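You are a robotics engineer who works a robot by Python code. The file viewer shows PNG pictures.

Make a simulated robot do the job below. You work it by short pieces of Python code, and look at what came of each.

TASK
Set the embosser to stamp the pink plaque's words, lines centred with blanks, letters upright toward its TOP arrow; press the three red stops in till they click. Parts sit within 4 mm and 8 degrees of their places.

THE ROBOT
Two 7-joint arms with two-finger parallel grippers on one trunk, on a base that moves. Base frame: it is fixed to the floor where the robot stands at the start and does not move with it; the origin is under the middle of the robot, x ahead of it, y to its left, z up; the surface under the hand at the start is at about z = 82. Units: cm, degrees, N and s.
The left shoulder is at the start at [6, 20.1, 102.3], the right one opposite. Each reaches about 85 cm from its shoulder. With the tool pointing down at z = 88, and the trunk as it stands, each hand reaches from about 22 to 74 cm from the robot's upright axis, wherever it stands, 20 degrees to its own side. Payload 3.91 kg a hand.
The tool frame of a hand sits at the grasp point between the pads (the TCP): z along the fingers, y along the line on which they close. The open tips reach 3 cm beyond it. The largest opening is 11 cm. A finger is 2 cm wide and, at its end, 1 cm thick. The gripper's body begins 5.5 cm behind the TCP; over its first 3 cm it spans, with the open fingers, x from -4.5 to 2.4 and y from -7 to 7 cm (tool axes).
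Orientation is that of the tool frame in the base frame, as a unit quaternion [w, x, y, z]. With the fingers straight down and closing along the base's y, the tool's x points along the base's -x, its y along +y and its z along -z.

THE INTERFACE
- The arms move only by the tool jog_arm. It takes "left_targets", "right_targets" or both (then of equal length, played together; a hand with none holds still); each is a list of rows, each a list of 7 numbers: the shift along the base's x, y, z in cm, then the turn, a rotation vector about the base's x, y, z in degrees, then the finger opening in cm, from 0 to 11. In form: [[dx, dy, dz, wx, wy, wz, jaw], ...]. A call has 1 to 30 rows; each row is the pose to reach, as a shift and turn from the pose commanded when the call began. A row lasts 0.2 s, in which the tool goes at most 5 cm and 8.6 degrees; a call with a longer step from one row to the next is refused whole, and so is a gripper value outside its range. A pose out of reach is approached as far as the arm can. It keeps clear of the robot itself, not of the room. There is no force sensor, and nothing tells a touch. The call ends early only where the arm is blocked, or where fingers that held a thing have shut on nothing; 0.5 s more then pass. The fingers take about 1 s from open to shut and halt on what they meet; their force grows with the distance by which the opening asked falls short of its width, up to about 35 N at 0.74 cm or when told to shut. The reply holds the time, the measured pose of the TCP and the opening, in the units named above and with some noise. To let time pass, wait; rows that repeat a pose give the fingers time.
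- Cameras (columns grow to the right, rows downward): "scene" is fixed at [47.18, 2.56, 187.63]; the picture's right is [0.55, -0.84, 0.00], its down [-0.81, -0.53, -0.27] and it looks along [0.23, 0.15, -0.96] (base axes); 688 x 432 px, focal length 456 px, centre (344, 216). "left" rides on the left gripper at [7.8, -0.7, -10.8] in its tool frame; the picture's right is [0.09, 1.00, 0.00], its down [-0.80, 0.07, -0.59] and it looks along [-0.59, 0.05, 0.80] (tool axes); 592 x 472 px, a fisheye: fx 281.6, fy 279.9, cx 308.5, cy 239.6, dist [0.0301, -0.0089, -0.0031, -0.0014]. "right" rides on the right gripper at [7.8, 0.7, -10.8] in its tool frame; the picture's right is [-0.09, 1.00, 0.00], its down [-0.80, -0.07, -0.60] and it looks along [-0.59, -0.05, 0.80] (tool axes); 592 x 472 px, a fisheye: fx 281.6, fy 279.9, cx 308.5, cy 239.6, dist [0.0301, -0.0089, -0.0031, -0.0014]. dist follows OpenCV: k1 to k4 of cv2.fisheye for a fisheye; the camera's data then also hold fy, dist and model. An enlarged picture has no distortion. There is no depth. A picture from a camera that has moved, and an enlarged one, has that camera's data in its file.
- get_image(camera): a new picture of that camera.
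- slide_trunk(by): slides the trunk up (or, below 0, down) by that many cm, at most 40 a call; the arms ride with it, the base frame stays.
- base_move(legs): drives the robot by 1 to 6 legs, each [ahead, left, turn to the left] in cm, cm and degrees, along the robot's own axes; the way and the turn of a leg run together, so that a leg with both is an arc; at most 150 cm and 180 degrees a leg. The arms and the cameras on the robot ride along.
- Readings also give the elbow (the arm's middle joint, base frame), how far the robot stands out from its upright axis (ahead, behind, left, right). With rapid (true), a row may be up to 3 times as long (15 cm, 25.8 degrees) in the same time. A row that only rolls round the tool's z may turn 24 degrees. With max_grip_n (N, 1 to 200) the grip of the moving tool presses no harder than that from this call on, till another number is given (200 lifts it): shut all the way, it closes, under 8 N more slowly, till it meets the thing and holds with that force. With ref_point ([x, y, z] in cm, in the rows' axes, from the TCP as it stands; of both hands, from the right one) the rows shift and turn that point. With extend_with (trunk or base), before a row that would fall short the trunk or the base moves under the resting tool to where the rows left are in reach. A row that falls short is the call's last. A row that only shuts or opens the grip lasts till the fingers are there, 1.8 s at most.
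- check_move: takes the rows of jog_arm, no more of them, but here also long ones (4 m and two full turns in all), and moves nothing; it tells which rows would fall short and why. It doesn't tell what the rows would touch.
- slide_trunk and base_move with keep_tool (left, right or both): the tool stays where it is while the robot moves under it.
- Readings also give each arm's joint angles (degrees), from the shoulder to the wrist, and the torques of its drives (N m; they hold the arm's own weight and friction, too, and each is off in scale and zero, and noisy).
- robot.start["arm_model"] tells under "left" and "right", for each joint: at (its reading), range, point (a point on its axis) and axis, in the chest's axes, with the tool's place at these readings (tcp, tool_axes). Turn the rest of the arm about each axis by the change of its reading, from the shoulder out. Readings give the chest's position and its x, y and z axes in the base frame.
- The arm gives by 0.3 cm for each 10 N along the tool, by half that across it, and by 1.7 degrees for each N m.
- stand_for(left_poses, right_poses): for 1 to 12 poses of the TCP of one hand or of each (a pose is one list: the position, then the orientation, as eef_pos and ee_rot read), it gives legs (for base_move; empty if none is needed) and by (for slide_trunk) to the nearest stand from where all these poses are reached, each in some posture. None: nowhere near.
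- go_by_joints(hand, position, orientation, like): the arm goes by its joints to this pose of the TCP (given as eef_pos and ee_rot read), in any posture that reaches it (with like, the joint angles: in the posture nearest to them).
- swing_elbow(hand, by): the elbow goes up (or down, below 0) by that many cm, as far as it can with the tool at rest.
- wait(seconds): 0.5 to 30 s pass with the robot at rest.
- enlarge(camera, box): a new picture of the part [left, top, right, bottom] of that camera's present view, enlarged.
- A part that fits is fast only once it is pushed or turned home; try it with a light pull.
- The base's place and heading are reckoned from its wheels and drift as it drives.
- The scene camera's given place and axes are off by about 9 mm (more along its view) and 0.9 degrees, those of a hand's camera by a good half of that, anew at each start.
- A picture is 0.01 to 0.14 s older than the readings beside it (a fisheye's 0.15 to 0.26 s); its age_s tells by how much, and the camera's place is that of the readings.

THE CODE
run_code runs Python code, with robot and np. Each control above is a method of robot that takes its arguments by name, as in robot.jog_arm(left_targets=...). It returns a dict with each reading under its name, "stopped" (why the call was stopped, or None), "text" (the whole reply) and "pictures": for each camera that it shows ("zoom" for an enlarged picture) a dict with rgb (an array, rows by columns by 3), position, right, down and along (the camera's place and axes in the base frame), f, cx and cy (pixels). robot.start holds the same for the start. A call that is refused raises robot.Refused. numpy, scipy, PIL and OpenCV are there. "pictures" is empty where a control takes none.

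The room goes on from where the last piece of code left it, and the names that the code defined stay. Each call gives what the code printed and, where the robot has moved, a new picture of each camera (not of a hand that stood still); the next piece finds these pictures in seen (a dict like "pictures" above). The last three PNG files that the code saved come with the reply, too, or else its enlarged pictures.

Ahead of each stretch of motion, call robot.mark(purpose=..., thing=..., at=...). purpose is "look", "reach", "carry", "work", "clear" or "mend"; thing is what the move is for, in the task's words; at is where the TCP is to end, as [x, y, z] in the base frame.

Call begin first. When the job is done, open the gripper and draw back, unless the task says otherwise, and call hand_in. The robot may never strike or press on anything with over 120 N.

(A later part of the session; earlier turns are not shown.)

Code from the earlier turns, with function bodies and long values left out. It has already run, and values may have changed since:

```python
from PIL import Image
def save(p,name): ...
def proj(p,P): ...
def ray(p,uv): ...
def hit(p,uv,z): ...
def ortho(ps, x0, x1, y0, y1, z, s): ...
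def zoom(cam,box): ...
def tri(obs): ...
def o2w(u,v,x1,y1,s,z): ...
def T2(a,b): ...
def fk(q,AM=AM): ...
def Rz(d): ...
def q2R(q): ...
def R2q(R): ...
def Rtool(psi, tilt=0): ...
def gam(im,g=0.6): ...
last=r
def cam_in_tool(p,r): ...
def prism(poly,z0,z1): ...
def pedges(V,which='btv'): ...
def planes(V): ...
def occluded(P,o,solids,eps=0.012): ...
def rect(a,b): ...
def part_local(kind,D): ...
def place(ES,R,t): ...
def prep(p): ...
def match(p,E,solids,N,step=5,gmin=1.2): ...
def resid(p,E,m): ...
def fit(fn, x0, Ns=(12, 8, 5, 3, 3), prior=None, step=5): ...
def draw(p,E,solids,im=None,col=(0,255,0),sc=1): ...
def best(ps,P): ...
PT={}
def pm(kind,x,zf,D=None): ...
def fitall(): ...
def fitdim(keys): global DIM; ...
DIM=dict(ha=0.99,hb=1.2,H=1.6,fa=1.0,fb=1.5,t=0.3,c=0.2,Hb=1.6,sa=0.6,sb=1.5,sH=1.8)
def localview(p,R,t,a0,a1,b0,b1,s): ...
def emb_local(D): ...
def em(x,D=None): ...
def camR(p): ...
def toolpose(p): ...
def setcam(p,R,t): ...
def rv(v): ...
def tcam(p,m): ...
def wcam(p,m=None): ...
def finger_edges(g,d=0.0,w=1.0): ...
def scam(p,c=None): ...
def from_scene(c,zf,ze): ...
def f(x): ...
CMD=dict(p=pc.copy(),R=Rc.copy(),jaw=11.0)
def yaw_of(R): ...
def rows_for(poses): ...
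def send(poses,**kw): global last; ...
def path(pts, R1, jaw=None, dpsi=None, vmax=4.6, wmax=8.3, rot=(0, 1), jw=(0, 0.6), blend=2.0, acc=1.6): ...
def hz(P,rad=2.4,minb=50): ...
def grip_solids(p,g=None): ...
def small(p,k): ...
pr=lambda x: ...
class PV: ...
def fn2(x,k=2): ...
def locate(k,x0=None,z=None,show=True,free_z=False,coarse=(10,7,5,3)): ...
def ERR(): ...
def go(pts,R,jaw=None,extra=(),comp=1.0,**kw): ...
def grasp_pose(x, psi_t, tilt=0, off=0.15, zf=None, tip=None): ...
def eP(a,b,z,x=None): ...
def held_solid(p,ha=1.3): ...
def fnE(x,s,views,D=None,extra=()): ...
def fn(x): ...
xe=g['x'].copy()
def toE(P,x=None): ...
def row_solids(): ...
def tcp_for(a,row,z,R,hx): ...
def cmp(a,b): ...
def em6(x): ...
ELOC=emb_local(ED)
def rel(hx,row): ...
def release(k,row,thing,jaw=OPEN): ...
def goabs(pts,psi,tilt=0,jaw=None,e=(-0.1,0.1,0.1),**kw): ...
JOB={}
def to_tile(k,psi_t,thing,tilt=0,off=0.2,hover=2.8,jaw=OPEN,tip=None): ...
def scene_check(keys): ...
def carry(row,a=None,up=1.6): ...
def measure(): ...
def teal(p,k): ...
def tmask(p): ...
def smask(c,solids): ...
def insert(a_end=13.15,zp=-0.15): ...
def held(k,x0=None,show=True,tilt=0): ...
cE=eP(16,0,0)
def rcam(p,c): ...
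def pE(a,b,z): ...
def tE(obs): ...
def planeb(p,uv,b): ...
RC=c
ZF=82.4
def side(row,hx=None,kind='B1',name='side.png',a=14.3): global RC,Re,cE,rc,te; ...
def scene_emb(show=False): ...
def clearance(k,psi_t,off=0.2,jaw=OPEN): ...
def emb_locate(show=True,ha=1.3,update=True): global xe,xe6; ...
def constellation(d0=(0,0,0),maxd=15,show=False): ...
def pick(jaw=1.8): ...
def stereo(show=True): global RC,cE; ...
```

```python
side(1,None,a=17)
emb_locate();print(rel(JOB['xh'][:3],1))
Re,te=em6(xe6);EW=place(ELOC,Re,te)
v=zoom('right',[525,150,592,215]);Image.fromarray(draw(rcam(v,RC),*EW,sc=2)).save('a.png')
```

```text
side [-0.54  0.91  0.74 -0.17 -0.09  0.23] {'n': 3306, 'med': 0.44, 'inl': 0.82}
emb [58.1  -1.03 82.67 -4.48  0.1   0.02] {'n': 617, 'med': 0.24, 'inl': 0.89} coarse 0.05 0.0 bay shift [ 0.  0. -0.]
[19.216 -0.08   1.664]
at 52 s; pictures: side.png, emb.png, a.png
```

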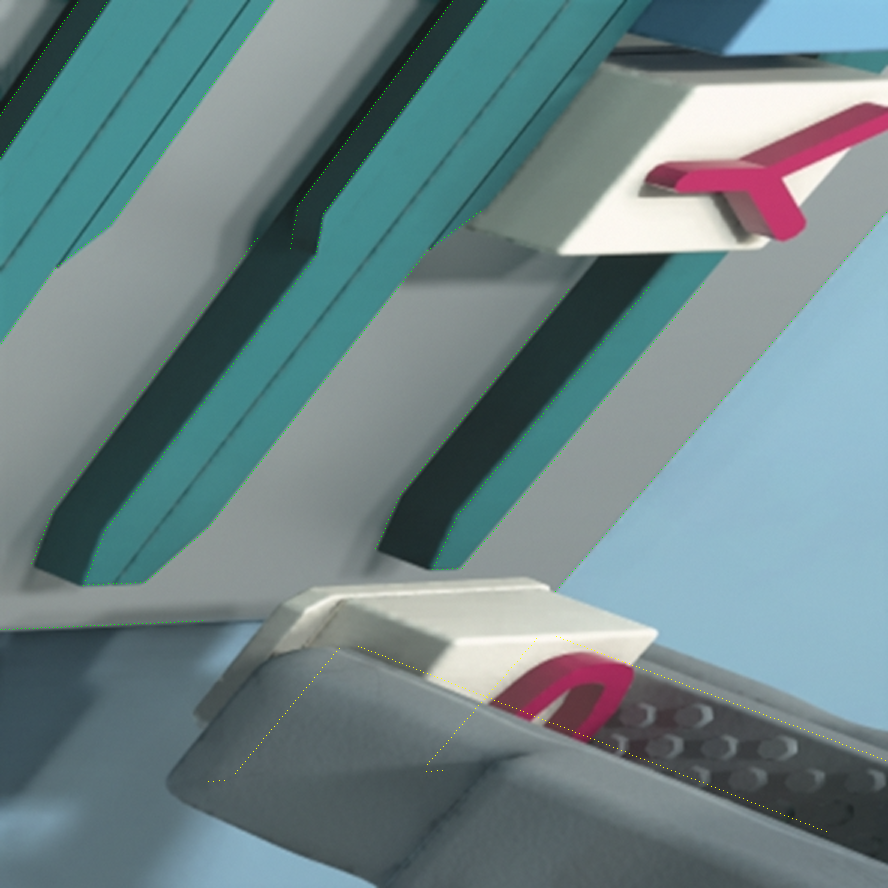

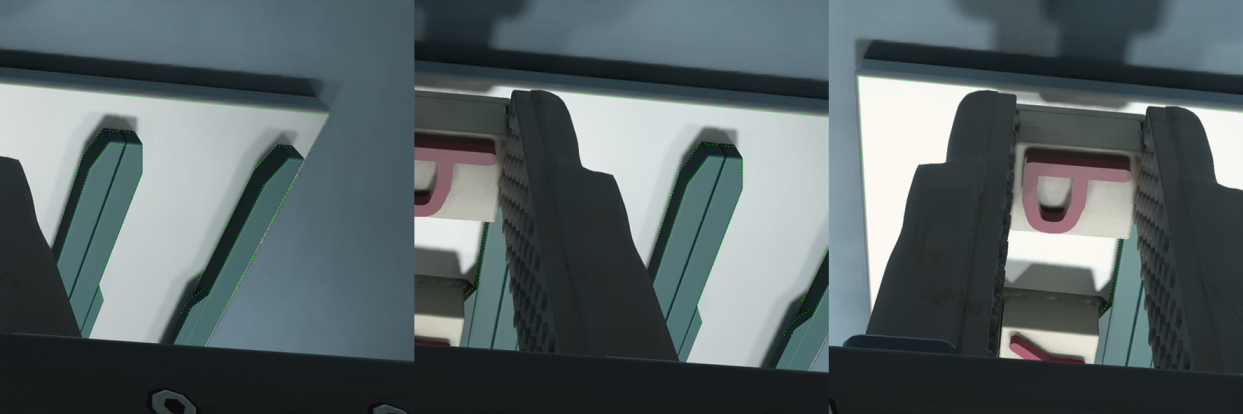

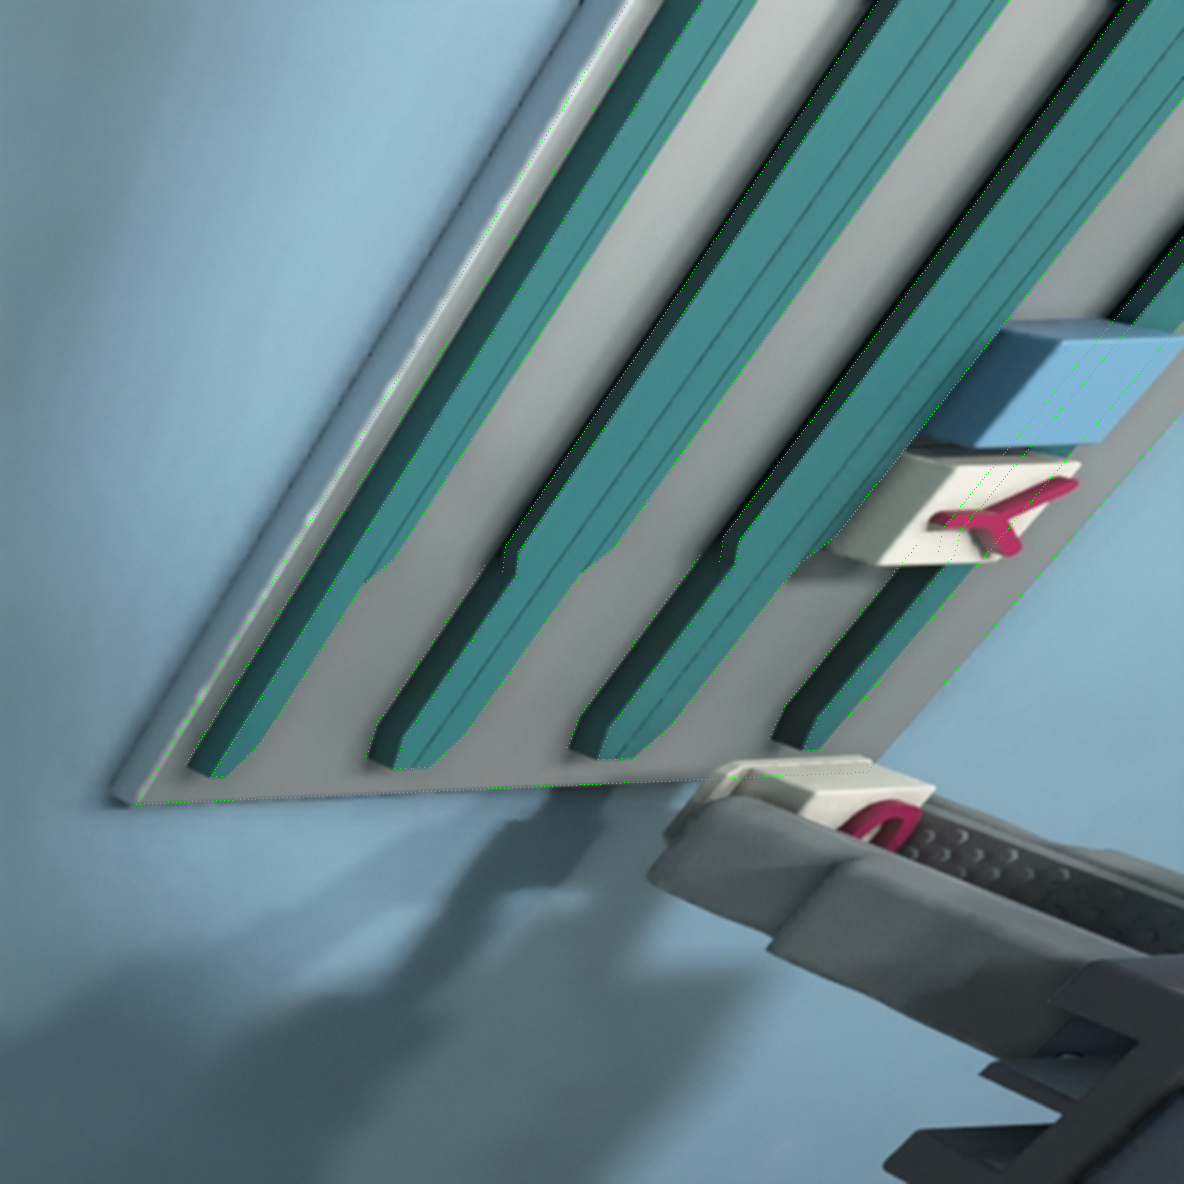

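```python
def insert(a_end=13.15,zp=-0.28,check=True):
    k=JOB['k'];row=JOB['row'];xh=JOB['xh'];d=rel(xh[:3],row);w=1 if PT[k]['kind']=='B2' else 0
    assert JOB['qe']['inl']>0.75 and JOB['qh']['inl']>0.75 and abs(d[1])<0.7 and 0.9<d[2]<2.3,'check the fit'
    Ra,pa=CMD['act'];Re=Rz(xe[3]-90)
    dyaw=(xe[3]+JOB['dpe']-yaw_of(Ra)+180)%360-180
    pts=[CMD['p']+Re@(np.array(t)-d) for t in ([19.3+w,0,0.75],[19.25+w,0,0.1],[17.0+w,0,zp],[a_end-w,0,zp])]
    robot.mark(purpose='work',thing=JOB['thing'],at=(pts[-1]+pa-CMD['p']).tolist())
    r=send(path(pts,Rz(dyaw)@CMD['R'],vmax=0.9,acc=0.6,blend=0.4,rot=(0,0.15)))
    after()
def after():
    k=JOB['k'];row=JOB['row'];xh=JOB['xh'];w=1 if PT[k]['kind']=='B2' else 0
    emb_locate(ha=1.5+w,show=False);JOB['end']=rel(xh[:3],row);print('END rel',JOB['end'].round(2),last['left_joint torques'])
    side(row,xh[:3],kind=PT[k]['kind'],a=JOB['end'][0]-0.5)
def slide(a_end=13.15,dz=0):
    w=1 if PT[JOB['k']]['kind']=='B2' else 0;Re0=Rz(xe[3]-90);d=Re0@[a_end-w-JOB['end'][0],0,dz]
    robot.mark(purpose='work',thing=JOB['thing'],at=(CMD['act'][1]+d).tolist())
    send(path([CMD['p']+d],CMD['R'],vmax=0.7,acc=0.5));after()
insert(15.8,zp=-0.33)
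```

```text
t 54.2 at [ 61.3  -17.93  86.36] err [-0.18 -0.06  0.33] [ 0.06 -0.02  0.11] gap 2.29 q [2.4, 55.3, -53.0, 62.1, 27.3, 65.6, 134.1] stop None
emb [58.1   0.1  82.62 -3.99 -0.03 -0.13] {'n': 763, 'med': 0.22, 'inl': 0.93} coarse -1.05 0.05 bay shift [-1.14  0.05 -0.05]
END rel [17.24 -0.04 -0.14] [-5.73, -20.6, -2.66, -1.78, -0.48, 0.26, 0.01]
side [-0.56  0.84  0.7  -0.12  0.01  0.54] {'n': 2141, 'med': 0.47, 'inl': 0.82}
at 54 s; pictures: scene, left, side.png
```

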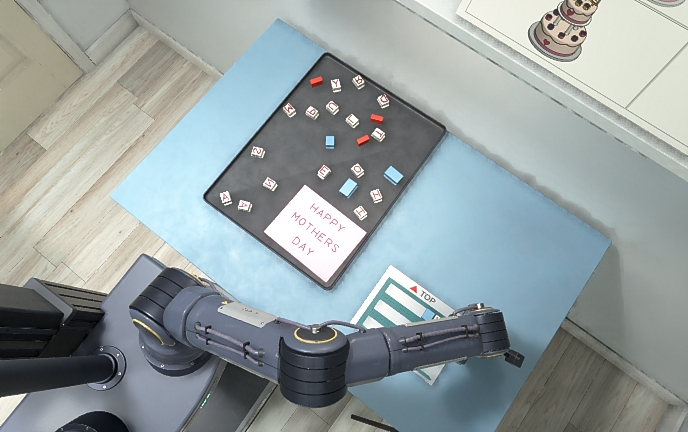

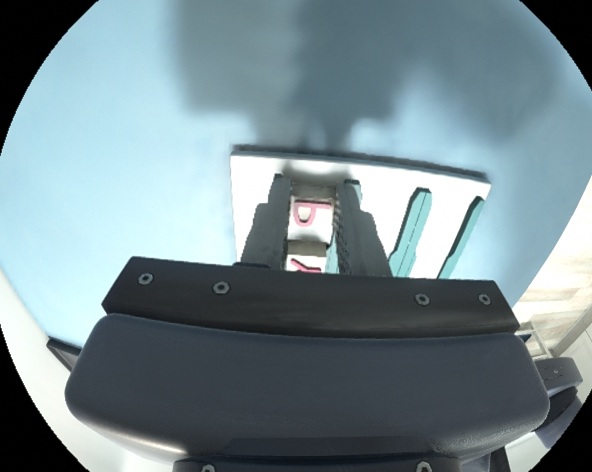

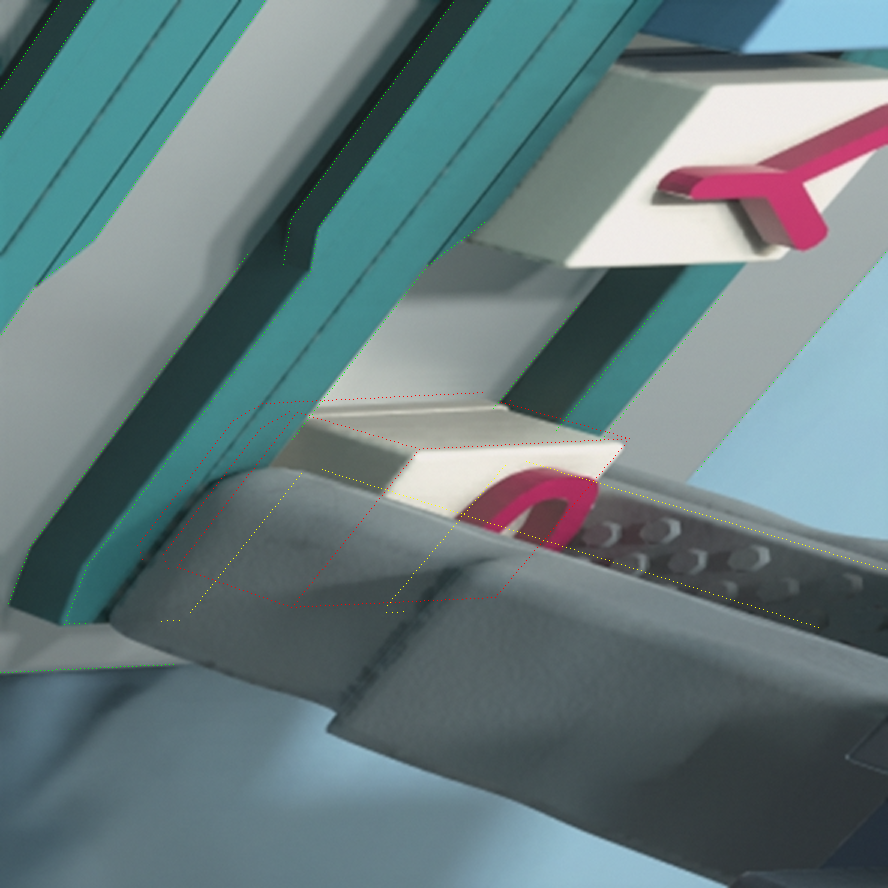

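```python
Re0=Rz(xe[3]-90);d=Re0@[3.2,0,-0.12]
robot.mark(purpose='mend',thing='embosser',at=(CMD['act'][1]+d).tolist())
r=send(path([CMD['p']+Re0@[0.15,0,-0.12],CMD['p']+d],CMD['R'],vmax=0.7,acc=0.4,blend=0.1))
xe[:3]+=Re0@[2.4,0,0];after()
```

```text
t 55.9 at [ 61.2  -20.84  86.4 ] err [-0.05  0.23  0.5 ] [ 0.6  -0.04  0.18] gap 2.29 q [5.3, 59.8, -52.1, 51.4, 27.7, 71.1, 137.8] stop None
emb [58.14 -2.8  82.66 -4.37 -0.07 -0.17] {'n': 773, 'med': 0.25, 'inl': 0.9} coarse 0.5 0.1 bay shift [0.5  0.13 0.03]
END rel [17.18 -0.06 -0.12] [-7.8, -19.28, -0.82, -3.11, 0.62, -0.86, 0.03]
side [-0.34  0.87  0.77 -0.3   0.15  0.59] {'n': 3002, 'med': 0.42, 'inl': 0.86}
at 56 s; pictures: scene, left, side.png
```

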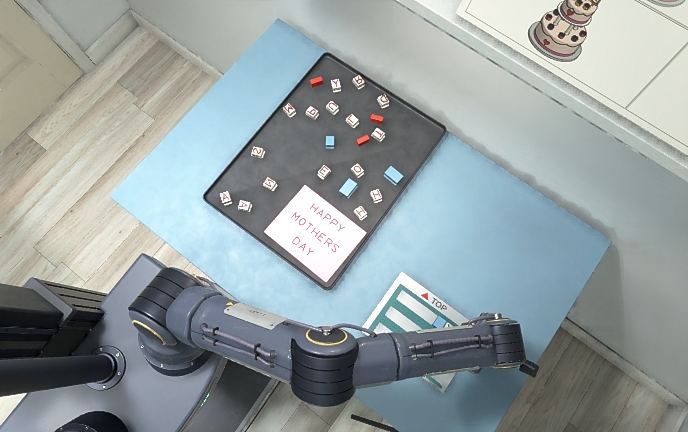

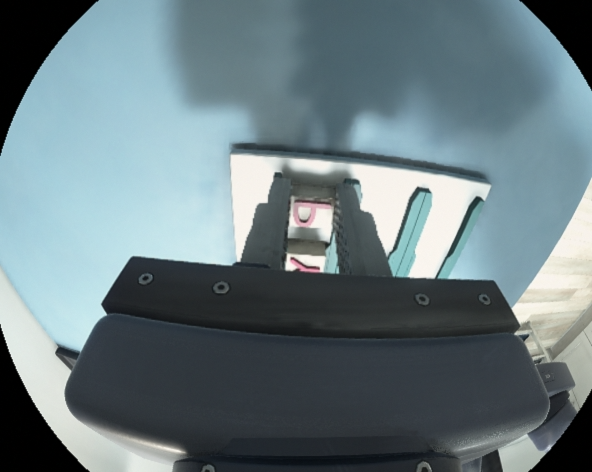

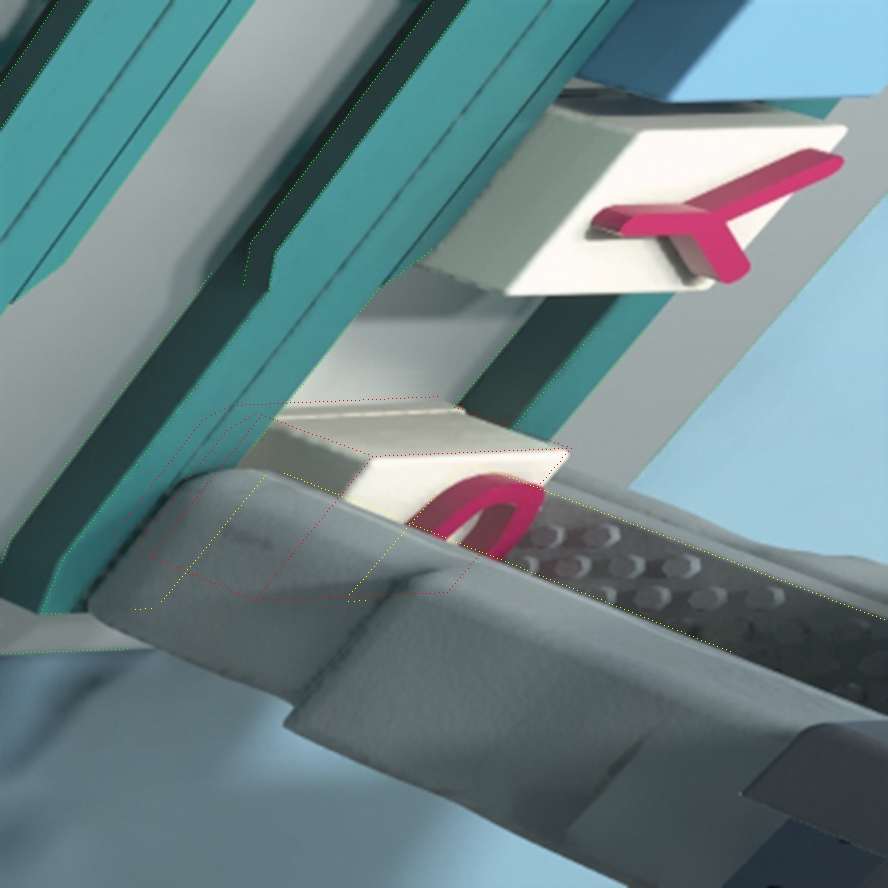

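```python
Re0=Rz(xe[3]-90);p0=CMD['p'].copy();R=CMD['R'];p1=p0+Re0@[-0.15,0,0.3];p2=p0+Re0@[-0.3,0,0.58]
robot.mark(purpose='mend',thing='letter P',at=p2.tolist())
r=send([(p1,R,1.8),(p1,R,3.1),(p2,R,3.1)])
emb_locate(show=False);print('plate below tcp',rel(np.zeros(3),1))
xh,q=held('P2',np.array([-0.3,0,4.05,0,0,0]));print(rel(xh[:3],1))
```

```text
t 57.4 at [ 61.2  -20.62  86.59] err [-0.08  0.14  0.1 ] [0.03 0.24 0.07] gap 3.11 q [4.8, 58.8, -52.1, 52.9, 27.8, 70.2, 137.2] stop None
emb [58.12 -2.76 82.7  -4.42 -0.1  -0.08] {'n': 798, 'med': 0.24, 'inl': 0.89} coarse -0.0 -0.05 bay shift [-0.04 -0.03  0.04]
plate below tcp [17.578 -0.016  3.892]
held P2 [-0.36  0.02  4.01 -0.14 -0.1  -0.15] {'n': 144, 'med': 0.08, 'inl': 0.98}
[17.208 -0.045 -0.112]
at 57 s; pictures: scene, left, held.png
```

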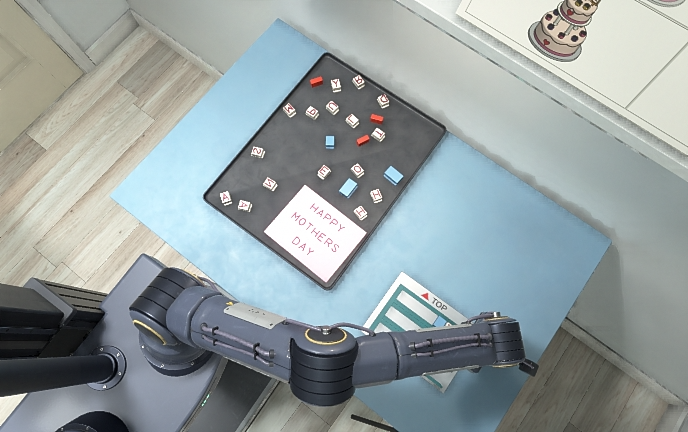

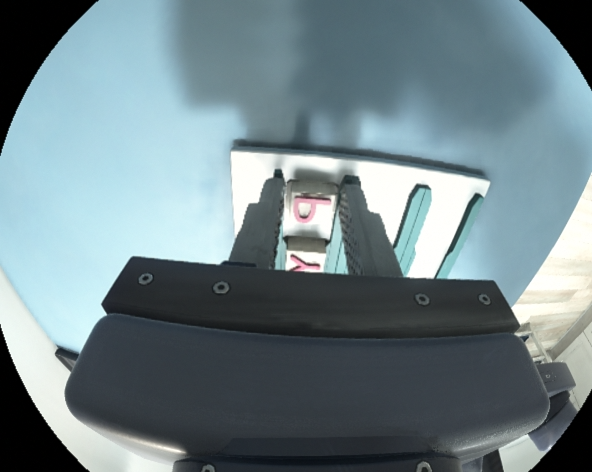

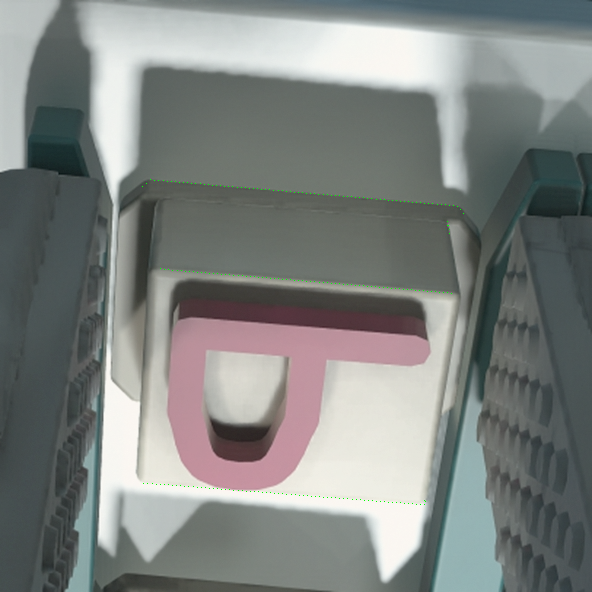

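```python
p1=CMD['p']+[0,0,0.12]
r=send([(p1,R,3.1),(p1,R,1.8)])
JOB['h0']=np.array([-0.36,0,4.1]);measure()
slide(15.6,dz=-0.1-max(0,rel(JOB['xh'][:3],1)[2]+0.11))
```

```text
t 58.9 at [ 61.24 -20.64  86.7 ] err [-0.04  0.12  0.1 ] [0.09 0.32 0.09] gap 2.3 q [5.0, 58.8, -52.1, 52.4, 27.7, 70.8, 137.3] stop None
held P2 [-0.38  0.05  4.22  0.14 -0.02  0.05] {'n': 158, 'med': 0.1, 'inl': 0.92}
emb [58.11 -2.75 82.61 -4.41 -0.09 -0.17] {'n': 819, 'med': 0.23, 'inl': 0.88} coarse 0.05 0.0 bay shift [-0.01 -0.01 -0.09]
rel [17.22 -0.03 -0.12]
t 60.1 at [ 61.23 -19.    86.91] err [-0.18  0.19  0.4 ] [0.05 0.27 0.02] gap 2.3 q [3.6, 56.7, -52.4, 57.7, 27.3, 68.1, 135.6] stop None
emb [58.04 -2.63 82.83 -4.49 -0.11 -0.  ] {'n': 1001, 'med': 0.33, 'inl': 0.88} coarse -0.15 -0.2 bay shift [-0.11 -0.09  0.22]
END rel [15.69 -0.07 -0.13] [-6.59, -23.6, -1.98, -2.51, -0.03, 0.1, -0.07]
side [-0.53  1.13  1.07 -0.22  0.11  0.4 ] {'n': 2929, 'med': 0.4, 'inl': 0.87}
at 60 s; pictures: scene, left, held.png, emb.png, side.png
```

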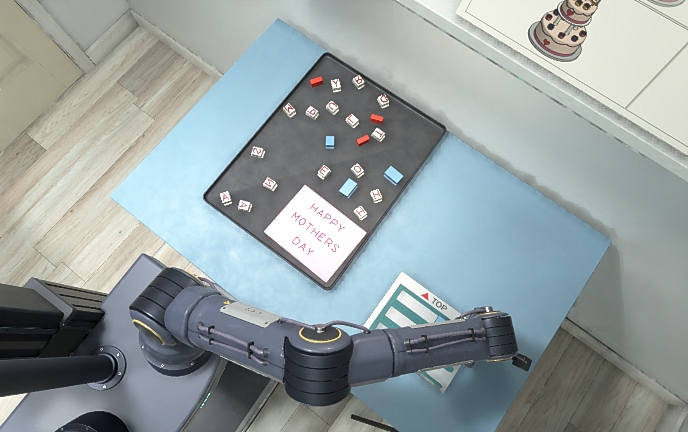

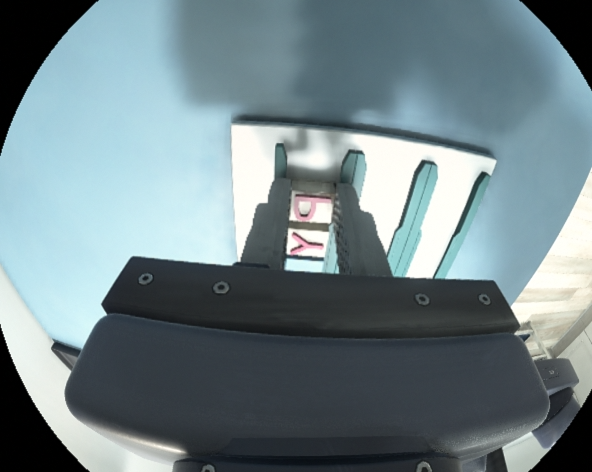

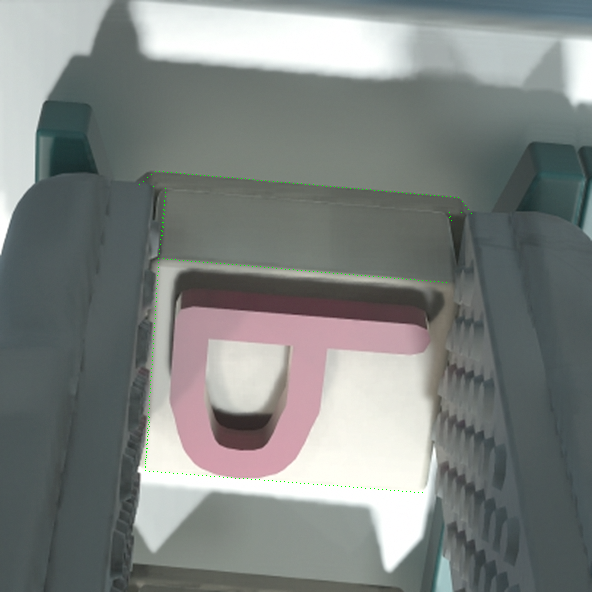

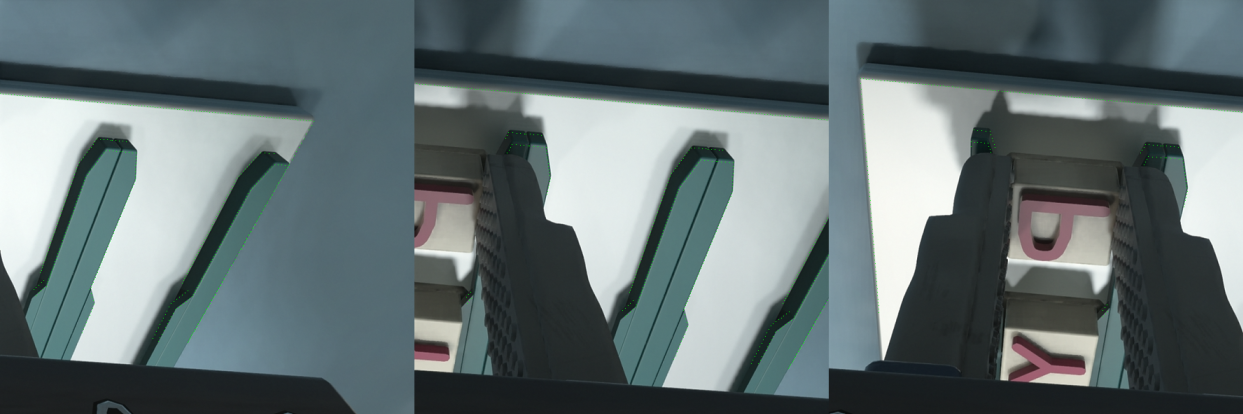

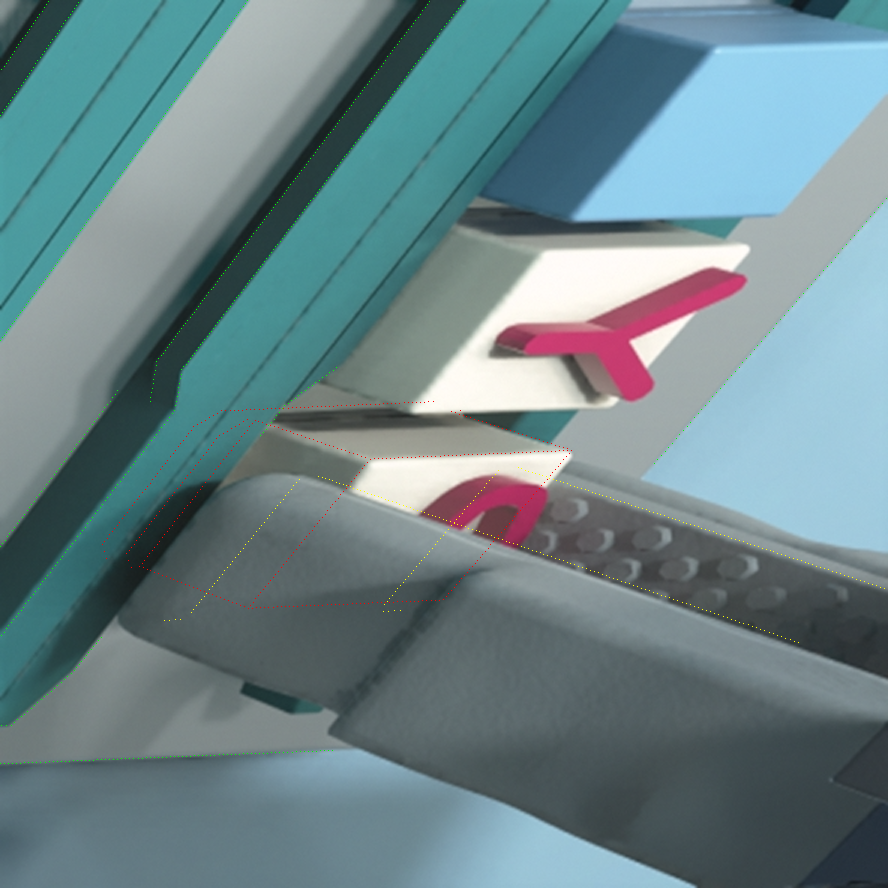

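```python
TIP=1.2
slide(13.15)
```

```text
t 61.8 at [ 61.52 -16.66  86.79] err [-0.08  0.01  0.29] [0.08 0.19 0.17] gap 2.3 q [1.9, 53.4, -53.0, 65.0, 26.6, 64.6, 132.9] stop None
emb [58.08 -2.83 82.7  -4.35  0.01  0.  ] {'n': 1329, 'med': 0.24, 'inl': 0.91} coarse 0.25 0.15 bay shift [ 0.19  0.09 -0.13]
END rel [13.14 -0.03 -0.13] [-7.01, -21.86, -2.34, -2.62, -0.14, 0.08, -0.04]
side [-0.44  0.92  0.93 -0.41 -0.02  0.45] {'n': 3030, 'med': 0.42, 'inl': 0.87}
at 62 s; pictures: scene, left, side.png
```

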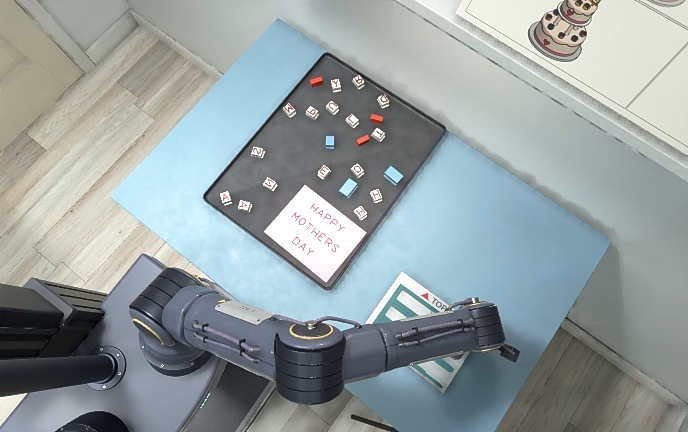

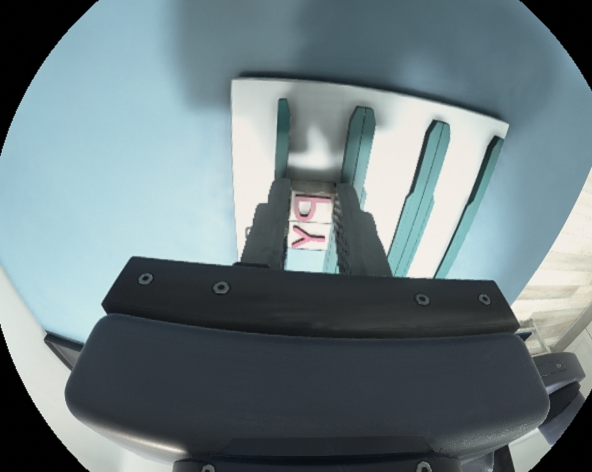

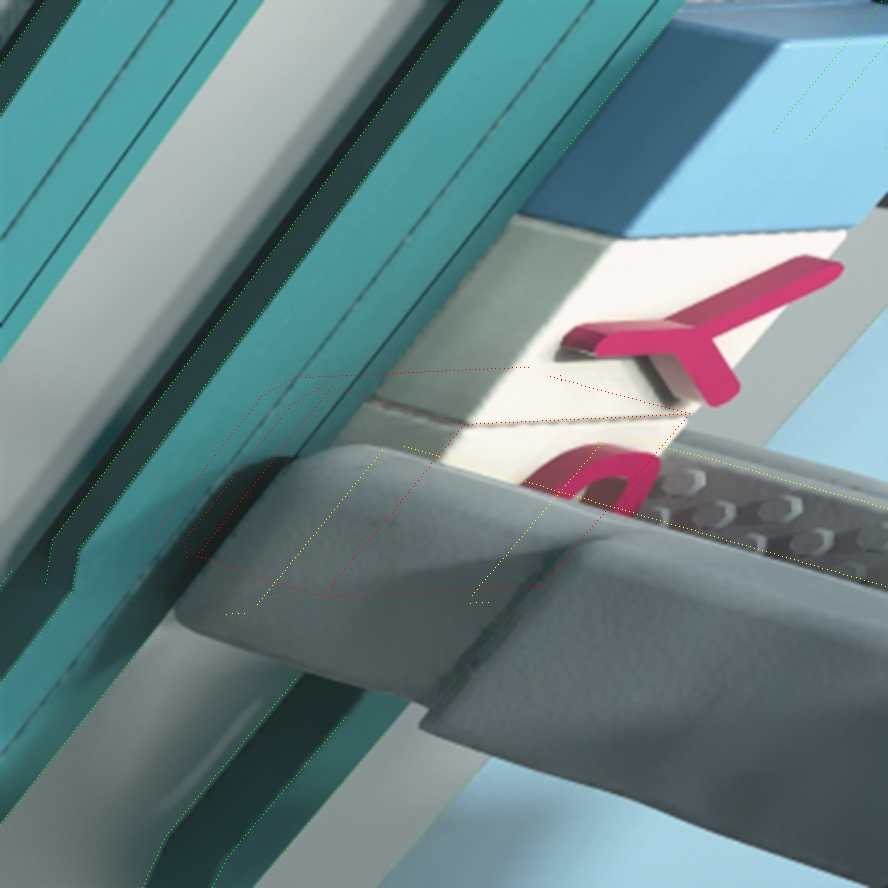

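```python
def locate(k,x0=None,show=True):
    o=PT[k];x0=o['x'] if x0 is None else x0
    p=hz([x0[0],x0[1],ZF+0.8],3.8 if o['kind']=='B2' else 3.0,50);G=grip_solids(p)
    def fn(x,s):
        E,So=pm(o['kind'],x,x[3]);return [(wcam(small(p,s) if s>1 else p),E,So+G)]
    res=[]
    for d in ((0,0),(.3,0),(-.3,0),(0,.3),(0,-.3)):
        xs=np.r_[x0[0]+d[0],x0[1]+d[1],x0[2],ZF-0.15]
        try:
            x,q=fit(lambda x:fn(x,4),xs,Ns=(8,5,3),step=3,prior=lambda x:(x-xs)/[1,1,3,.15])
            x,q=fit(lambda x:fn(x,2),x,Ns=(4,3,2,2),step=3,prior=lambda x:(x-xs)/[1,1,5,1]);res.append((q['n']*q['inl'],x,q))
        except Exception:pass
    _,x,q=max(res,key=lambda t:t[0])
    print(k,'was',np.round(x0,2),'is',x.round(2),q)
    if show:Image.fromarray(draw(*fn(x,1)[0])).save('loc.png')
    return x[:3],q,x
def pick(jaw=1.8):
    k=JOB['k'];x4=JOB['x4'];assert abs(x4[3]-ZF)<0.6 and JOB['q']['n']>170 and JOB['q']['inl']>0.78,'poor fit'
    P,R=grasp_pose(x4,x4[2]+JOB['dpsi'],JOB['tilt'],JOB['off'],zf=x4[3],tip=JOB['tip'])
    robot.mark(purpose='reach',thing=JOB['thing'],at=P.tolist())
    r=send(go([P+[0,0,1.6],P],R,blend=0.6,acc=0.8))
    want=R.T@(np.r_[x4[:2],x4[3]+0.05]-P)
    xh,q=held(k,np.r_[want,0,0,0],tilt=JOB['tilt']);d=R@(xh[:3]-want);print('left to go',d.round(2))
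    assert np.linalg.norm(d)<0.7 and q['inl']>0.75,'check before closing'
    rows=[]
    if abs(d[2])>0.1 or np.linalg.norm(d[:2])>0.3: rows=[(CMD['p']+d,CMD['R'],CMD['jaw']-0.4)]
    r=send(rows+[((rows[0][0] if rows else CMD['p']),CMD['R'],jaw)])
    assert abs(r['left_finger_gap']-(2.9 if PT[k]['kind']=='stop' else 2.3))<0.25,'bad grip'
    xh,q=held(k,np.r_[(want if rows else xh[:3])*[1,0,1],0,0,0],tilt=JOB['tilt']);JOB['h0']=xh[:3]
scene_check(['P1'])
release('P2',1,'letter P')
to_tile('P1',87,'letter P',off=0.2,hover=2.5)
scene_emb(True)
```

```text
scene P1 [-0.    0.01  0.11] {'n': 79, 'med': 0.37, 'inl': 0.89}
t 62.4 at [ 61.51 -16.45  86.63] err [-0.09  0.21  0.12] [0.26 0.21 0.09] gap 3.51 q [2.0, 53.5, -53.0, 65.0, 26.7, 64.5, 132.9] stop None
t 66.5 at [89.99 37.89 89.12] err [0.02 0.14 0.12] [-0.04 -0.    0.  ] gap 3.51 q [79.9, 34.4, -35.8, 65.8, 27.6, 67.1, -25.4] stop None
P1 was [ 90.07  37.84 -93.64] is [ 90.02  37.83 -93.38  82.44] {'n': 248, 'med': 0.23, 'inl': 0.92}
scene emb [57.94 -3.36 -4.45] {'n': 2157, 'med': 0.19, 'inl': 0.97} moved since start [-0.22  0.12  0.9 ]
at 66 s; pictures: scene, left, loc.png, state.png
```

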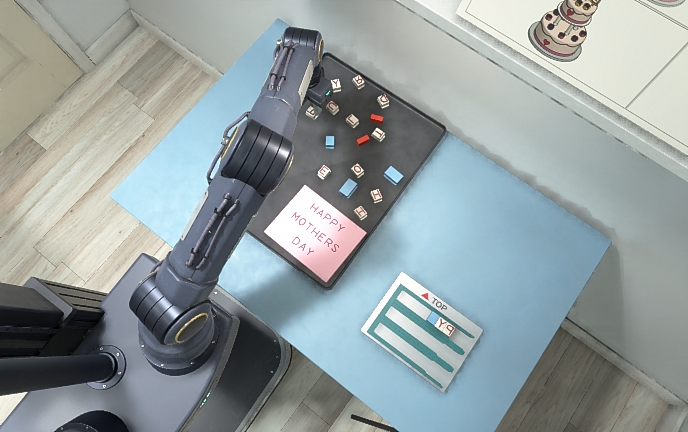

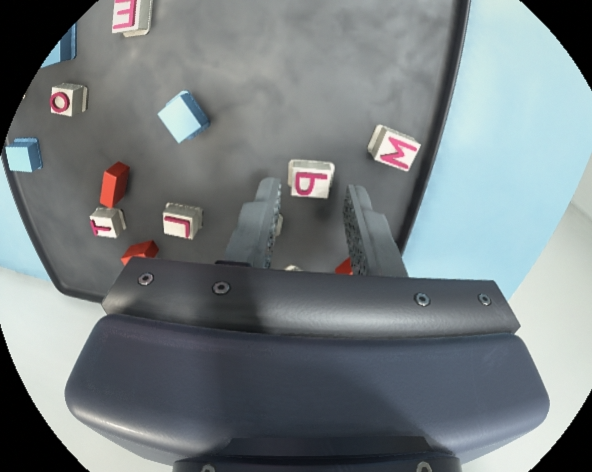

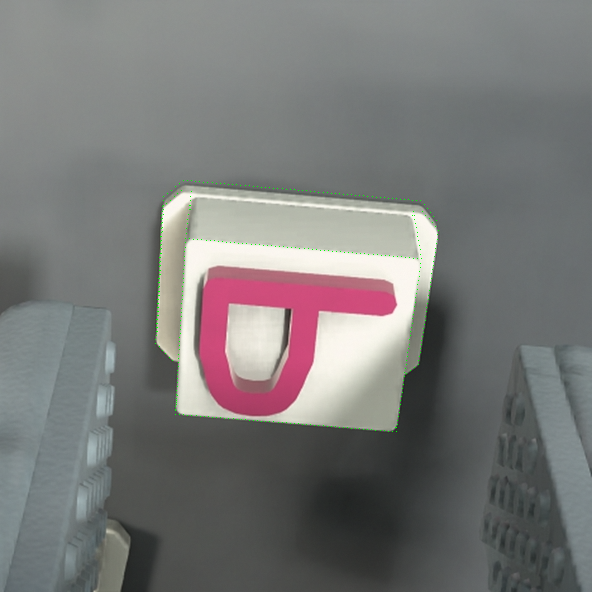

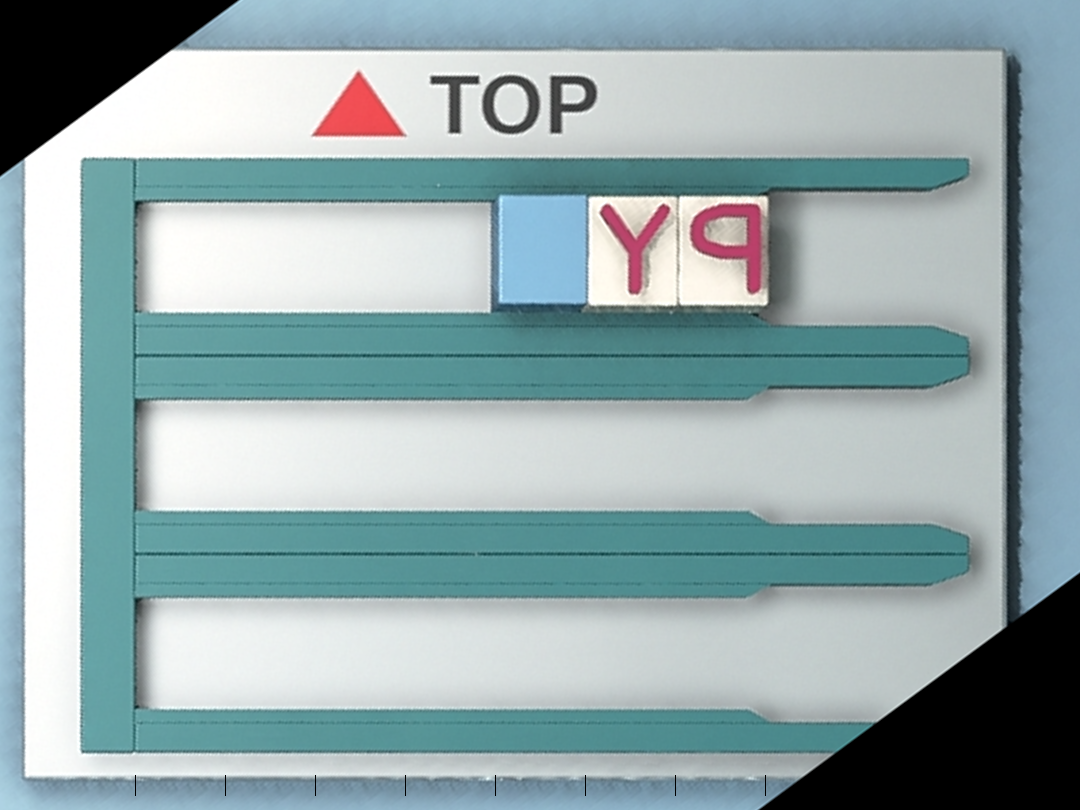

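```python
pick();carry(1)
```

```text
t 67.8 at [89.87 37.65 86.72] err [ 0.07 -0.06  0.2 ] [-0.05 -0.03  0.29] gap 3.51 q [79.9, 36.3, -35.2, 67.3, 28.5, 63.8, -25.4] stop None
held P1 [-0.43  0.08  4.42 -0.03 -1.93  0.3 ] {'n': 175, 'med': 0.08, 'inl': 0.94}
left to go [ 0.23  0.07 -0.27]
t 69.2 at [89.91 37.74 86.46] err [-0.12 -0.03  0.21] [0.11 0.11 0.27] gap 2.31 q [80.2, 36.8, -35.1, 66.7, 28.6, 64.0, -25.4] stop None
held P1 [-0.16 -0.01  4.14  0.21 -1.96  0.31] {'n': 167, 'med': 0.05, 'inl': 0.97}
t 73.6 at [ 60.93 -22.57  88.56] err [-0.2   0.15  0.21] [-0.02  0.18  0.2 ] gap 2.31 q [6.1, 60.1, -52.0, 45.3, 27.6, 75.5, 140.4] stop None
held P1 [-0.2   0.    4.28 -0.4  -0.07  0.03] {'n': 159, 'med': 0.13, 'inl': 0.94}
emb [58.1  -2.85 82.73 -4.64  0.1   0.09] {'n': 655, 'med': 0.23, 'inl': 0.88} coarse -0.0 -0.1 bay shift [ 0.02 -0.06  0.03]
rel [19.23 -0.04  1.54]
at 74 s; pictures: scene, left, held.png, emb.png
```

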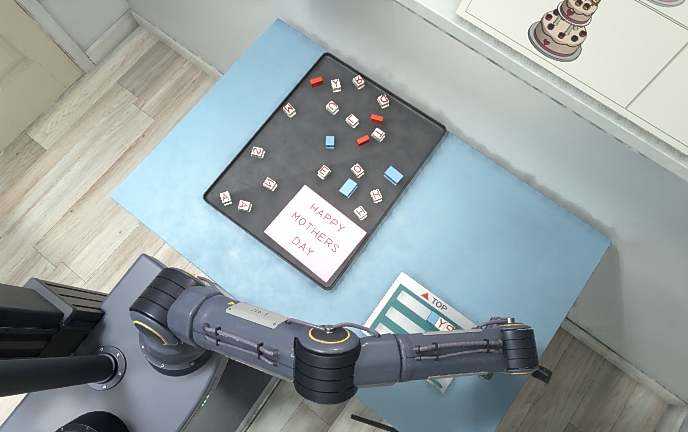

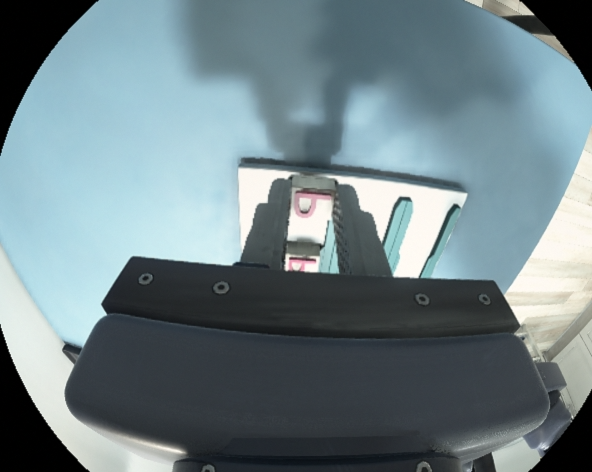

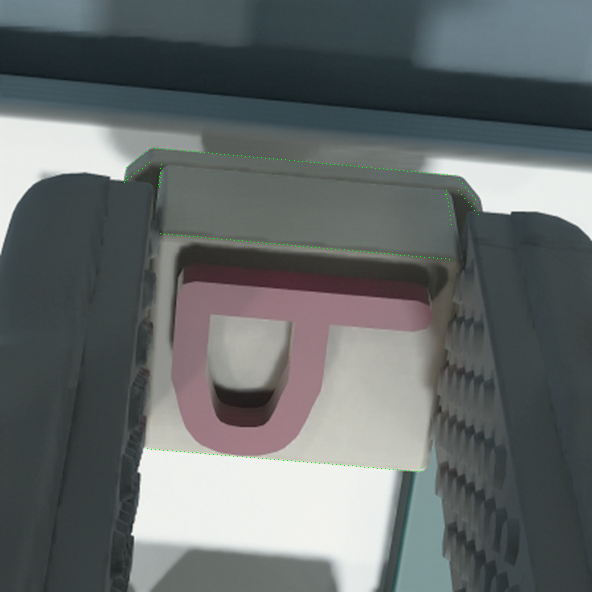

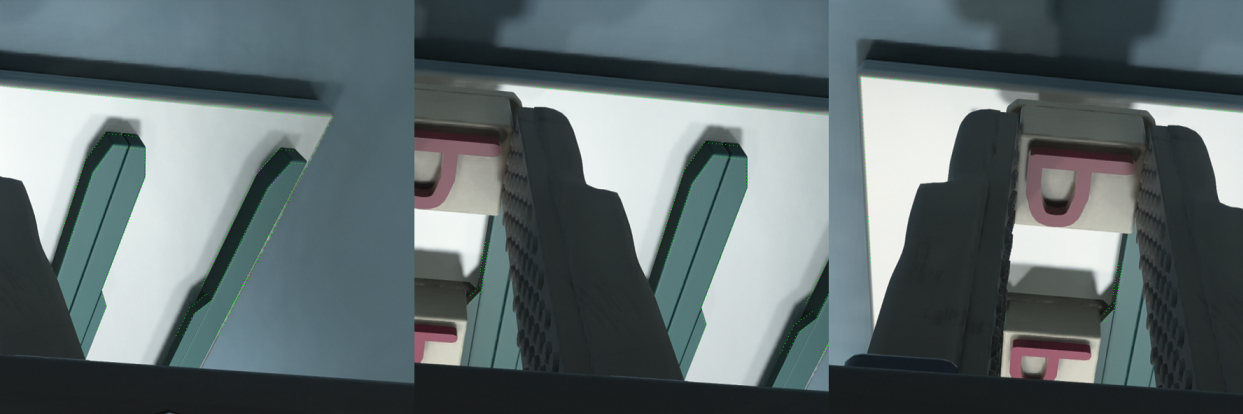

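```python
TIP=1.1
def seat(a_end=13.15,zp=-0.3):
    insert(15.75,zp=zp);e=JOB['end'];w=1 if PT[JOB['k']]['kind']=='B2' else 0
    assert e[2]<-0.04 and abs(e[0]+w-15.75)<0.6,'not flat'
    slide(a_end)
seat()
```

```text
t 75.2 at [ 61.27 -19.28  86.84] err [-0.2  -0.01  0.34] [-0.25  0.15  0.26] gap 2.31 q [3.1, 57.2, -53.8, 57.6, 28.8, 68.2, 135.0] stop None
emb [58.11 -2.59 82.68 -4.48 -0.14 -0.04] {'n': 961, 'med': 0.28, 'inl': 0.9} coarse -0.2 0.05 bay shift [-0.26  0.04 -0.06]
END rel [16.21 -0.02 -0.11] [-6.12, -20.46, -2.23, -1.46, -0.32, 0.23, -0.05]
side [-0.41  1.13  0.85 -0.31  0.17  0.47] {'n': 2862, 'med': 0.38, 'inl': 0.86}
t 76.6 at [ 61.49 -16.14  86.92] err [-0.21  0.07  0.42] [-0.02 -0.05  0.21] gap 2.31 q [0.9, 53.3, -54.6, 66.6, 27.9, 64.0, 131.8] stop None
emb [58.1  -2.69 82.74 -4.56  0.18  0.05] {'n': 1332, 'med': 0.26, 'inl': 0.91} coarse 0.1 -0.05 bay shift [ 0.11 -0.03  0.06]
END rel [12.94  0.01 -0.12] [-6.2, -21.3, -2.16, -2.63, -0.05, 0.24, -0.03]
side [-0.43  1.05  0.97 -0.4  -0.18  0.33] {'n': 2939, 'med': 0.42, 'inl': 0.87}
at 77 s; pictures: scene, left, side.png
```

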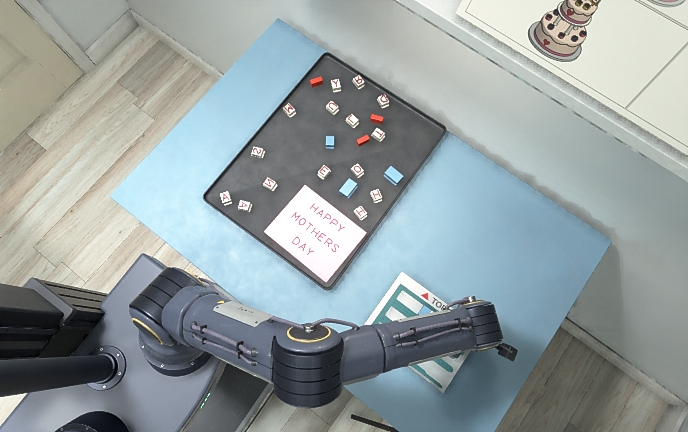

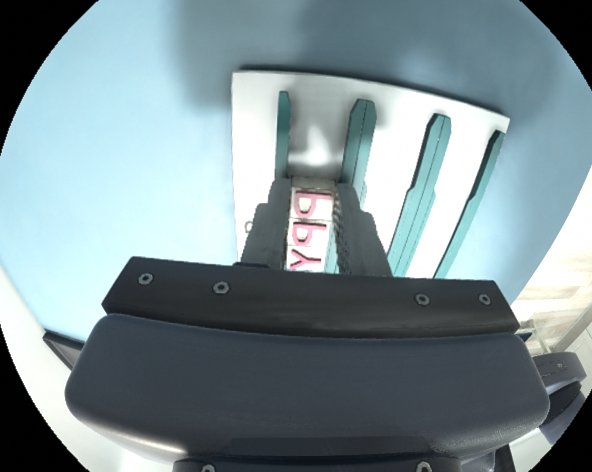

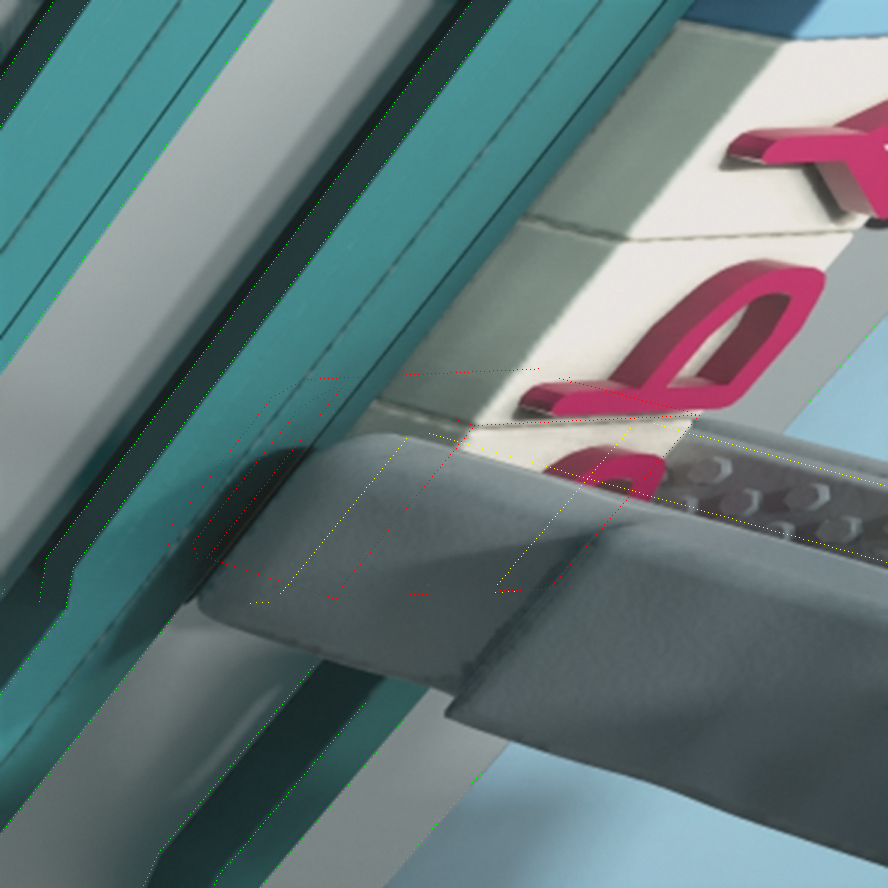

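```python
scene_check(['A2','A1'])
release('P1',1,'letter P')
to_tile('A2',108,'letter A',off=0.2,hover=2.5)
scene_emb()
pick();carry(1)
```

```text
scene A2 [-0.    0.01 -0.07] {'n': 83, 'med': 0.21, 'inl': 0.95}
scene A1 [0.   0.01 0.02] {'n': 88, 'med': 0.3, 'inl': 0.99}
t 77.4 at [ 61.54 -16.06  86.69] err [-0.17  0.16  0.19] [0.06 0.25 0.26] gap 3.49 q [1.0, 53.3, -54.6, 66.6, 27.9, 64.0, 131.7] stop None
t 81.0 at [60.76 38.07 88.88] err [-0.06  0.16 -0.02] [0.01 0.09 0.31] gap 3.49 q [8.2, -52.0, -66.1, 132.4, -60.7, 64.4, 63.6] stop None
A2 was [ 60.91  38.07 -71.86] is [ 61.2   38.12 -72.03  82.05] {'n': 239, 'med': 0.41, 'inl': 0.97}
scene emb [57.94 -3.34 -4.53] {'n': 2136, 'med': 0.18, 'inl': 0.98} moved since start [-0.23  0.14  0.82]
t 82.1 at [60.78 37.95 86.36] err [-0.3   0.05  0.19] [0.09 0.14 0.38] gap 3.49 q [4.1, -51.3, -73.6, 133.3, -65.6, 59.5, 65.8] stop None
held A2 [-0.39  0.06  4.15  0.68 -1.28  0.17] {'n': 160, 'med': 0.18, 'inl': 0.95}
left to go [ 0.17  0.12 -0.1 ]
t 83.4 at [61.06 38.13 86.25] err [-0.18  0.11  0.19] [0.02 0.17 0.34] gap 2.33 q [3.6, -52.0, -73.9, 132.7, -66.1, 60.3, 65.6] stop None
held A2 [-0.23  0.    4.01 -0.57 -1.03  0.6 ] {'n': 156, 'med': 0.18, 'inl': 0.97}
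t 87.3 at [ 60.89 -22.5   88.49] err [-0.19  0.16  0.24] [0.01 0.04 0.1 ] gap 2.33 q [5.6, 60.7, -53.8, 45.3, 29.3, 75.6, 139.5] stop None
held A2 [-0.28  0.06  4.11 -0.84  0.26  0.5 ] {'n': 190, 'med': 0.09, 'inl': 0.95}
emb [58.1  -2.64 82.25 -4.67  0.15  0.  ] {'n': 663, 'med': 0.2, 'inl': 0.86} coarse 0.2 0.2 bay shift [-0.05 -0.03 -0.49]
rel [19.29 -0.11  2.12]
at 87 s; pictures: scene, left, loc.png, held.png, emb.png
```

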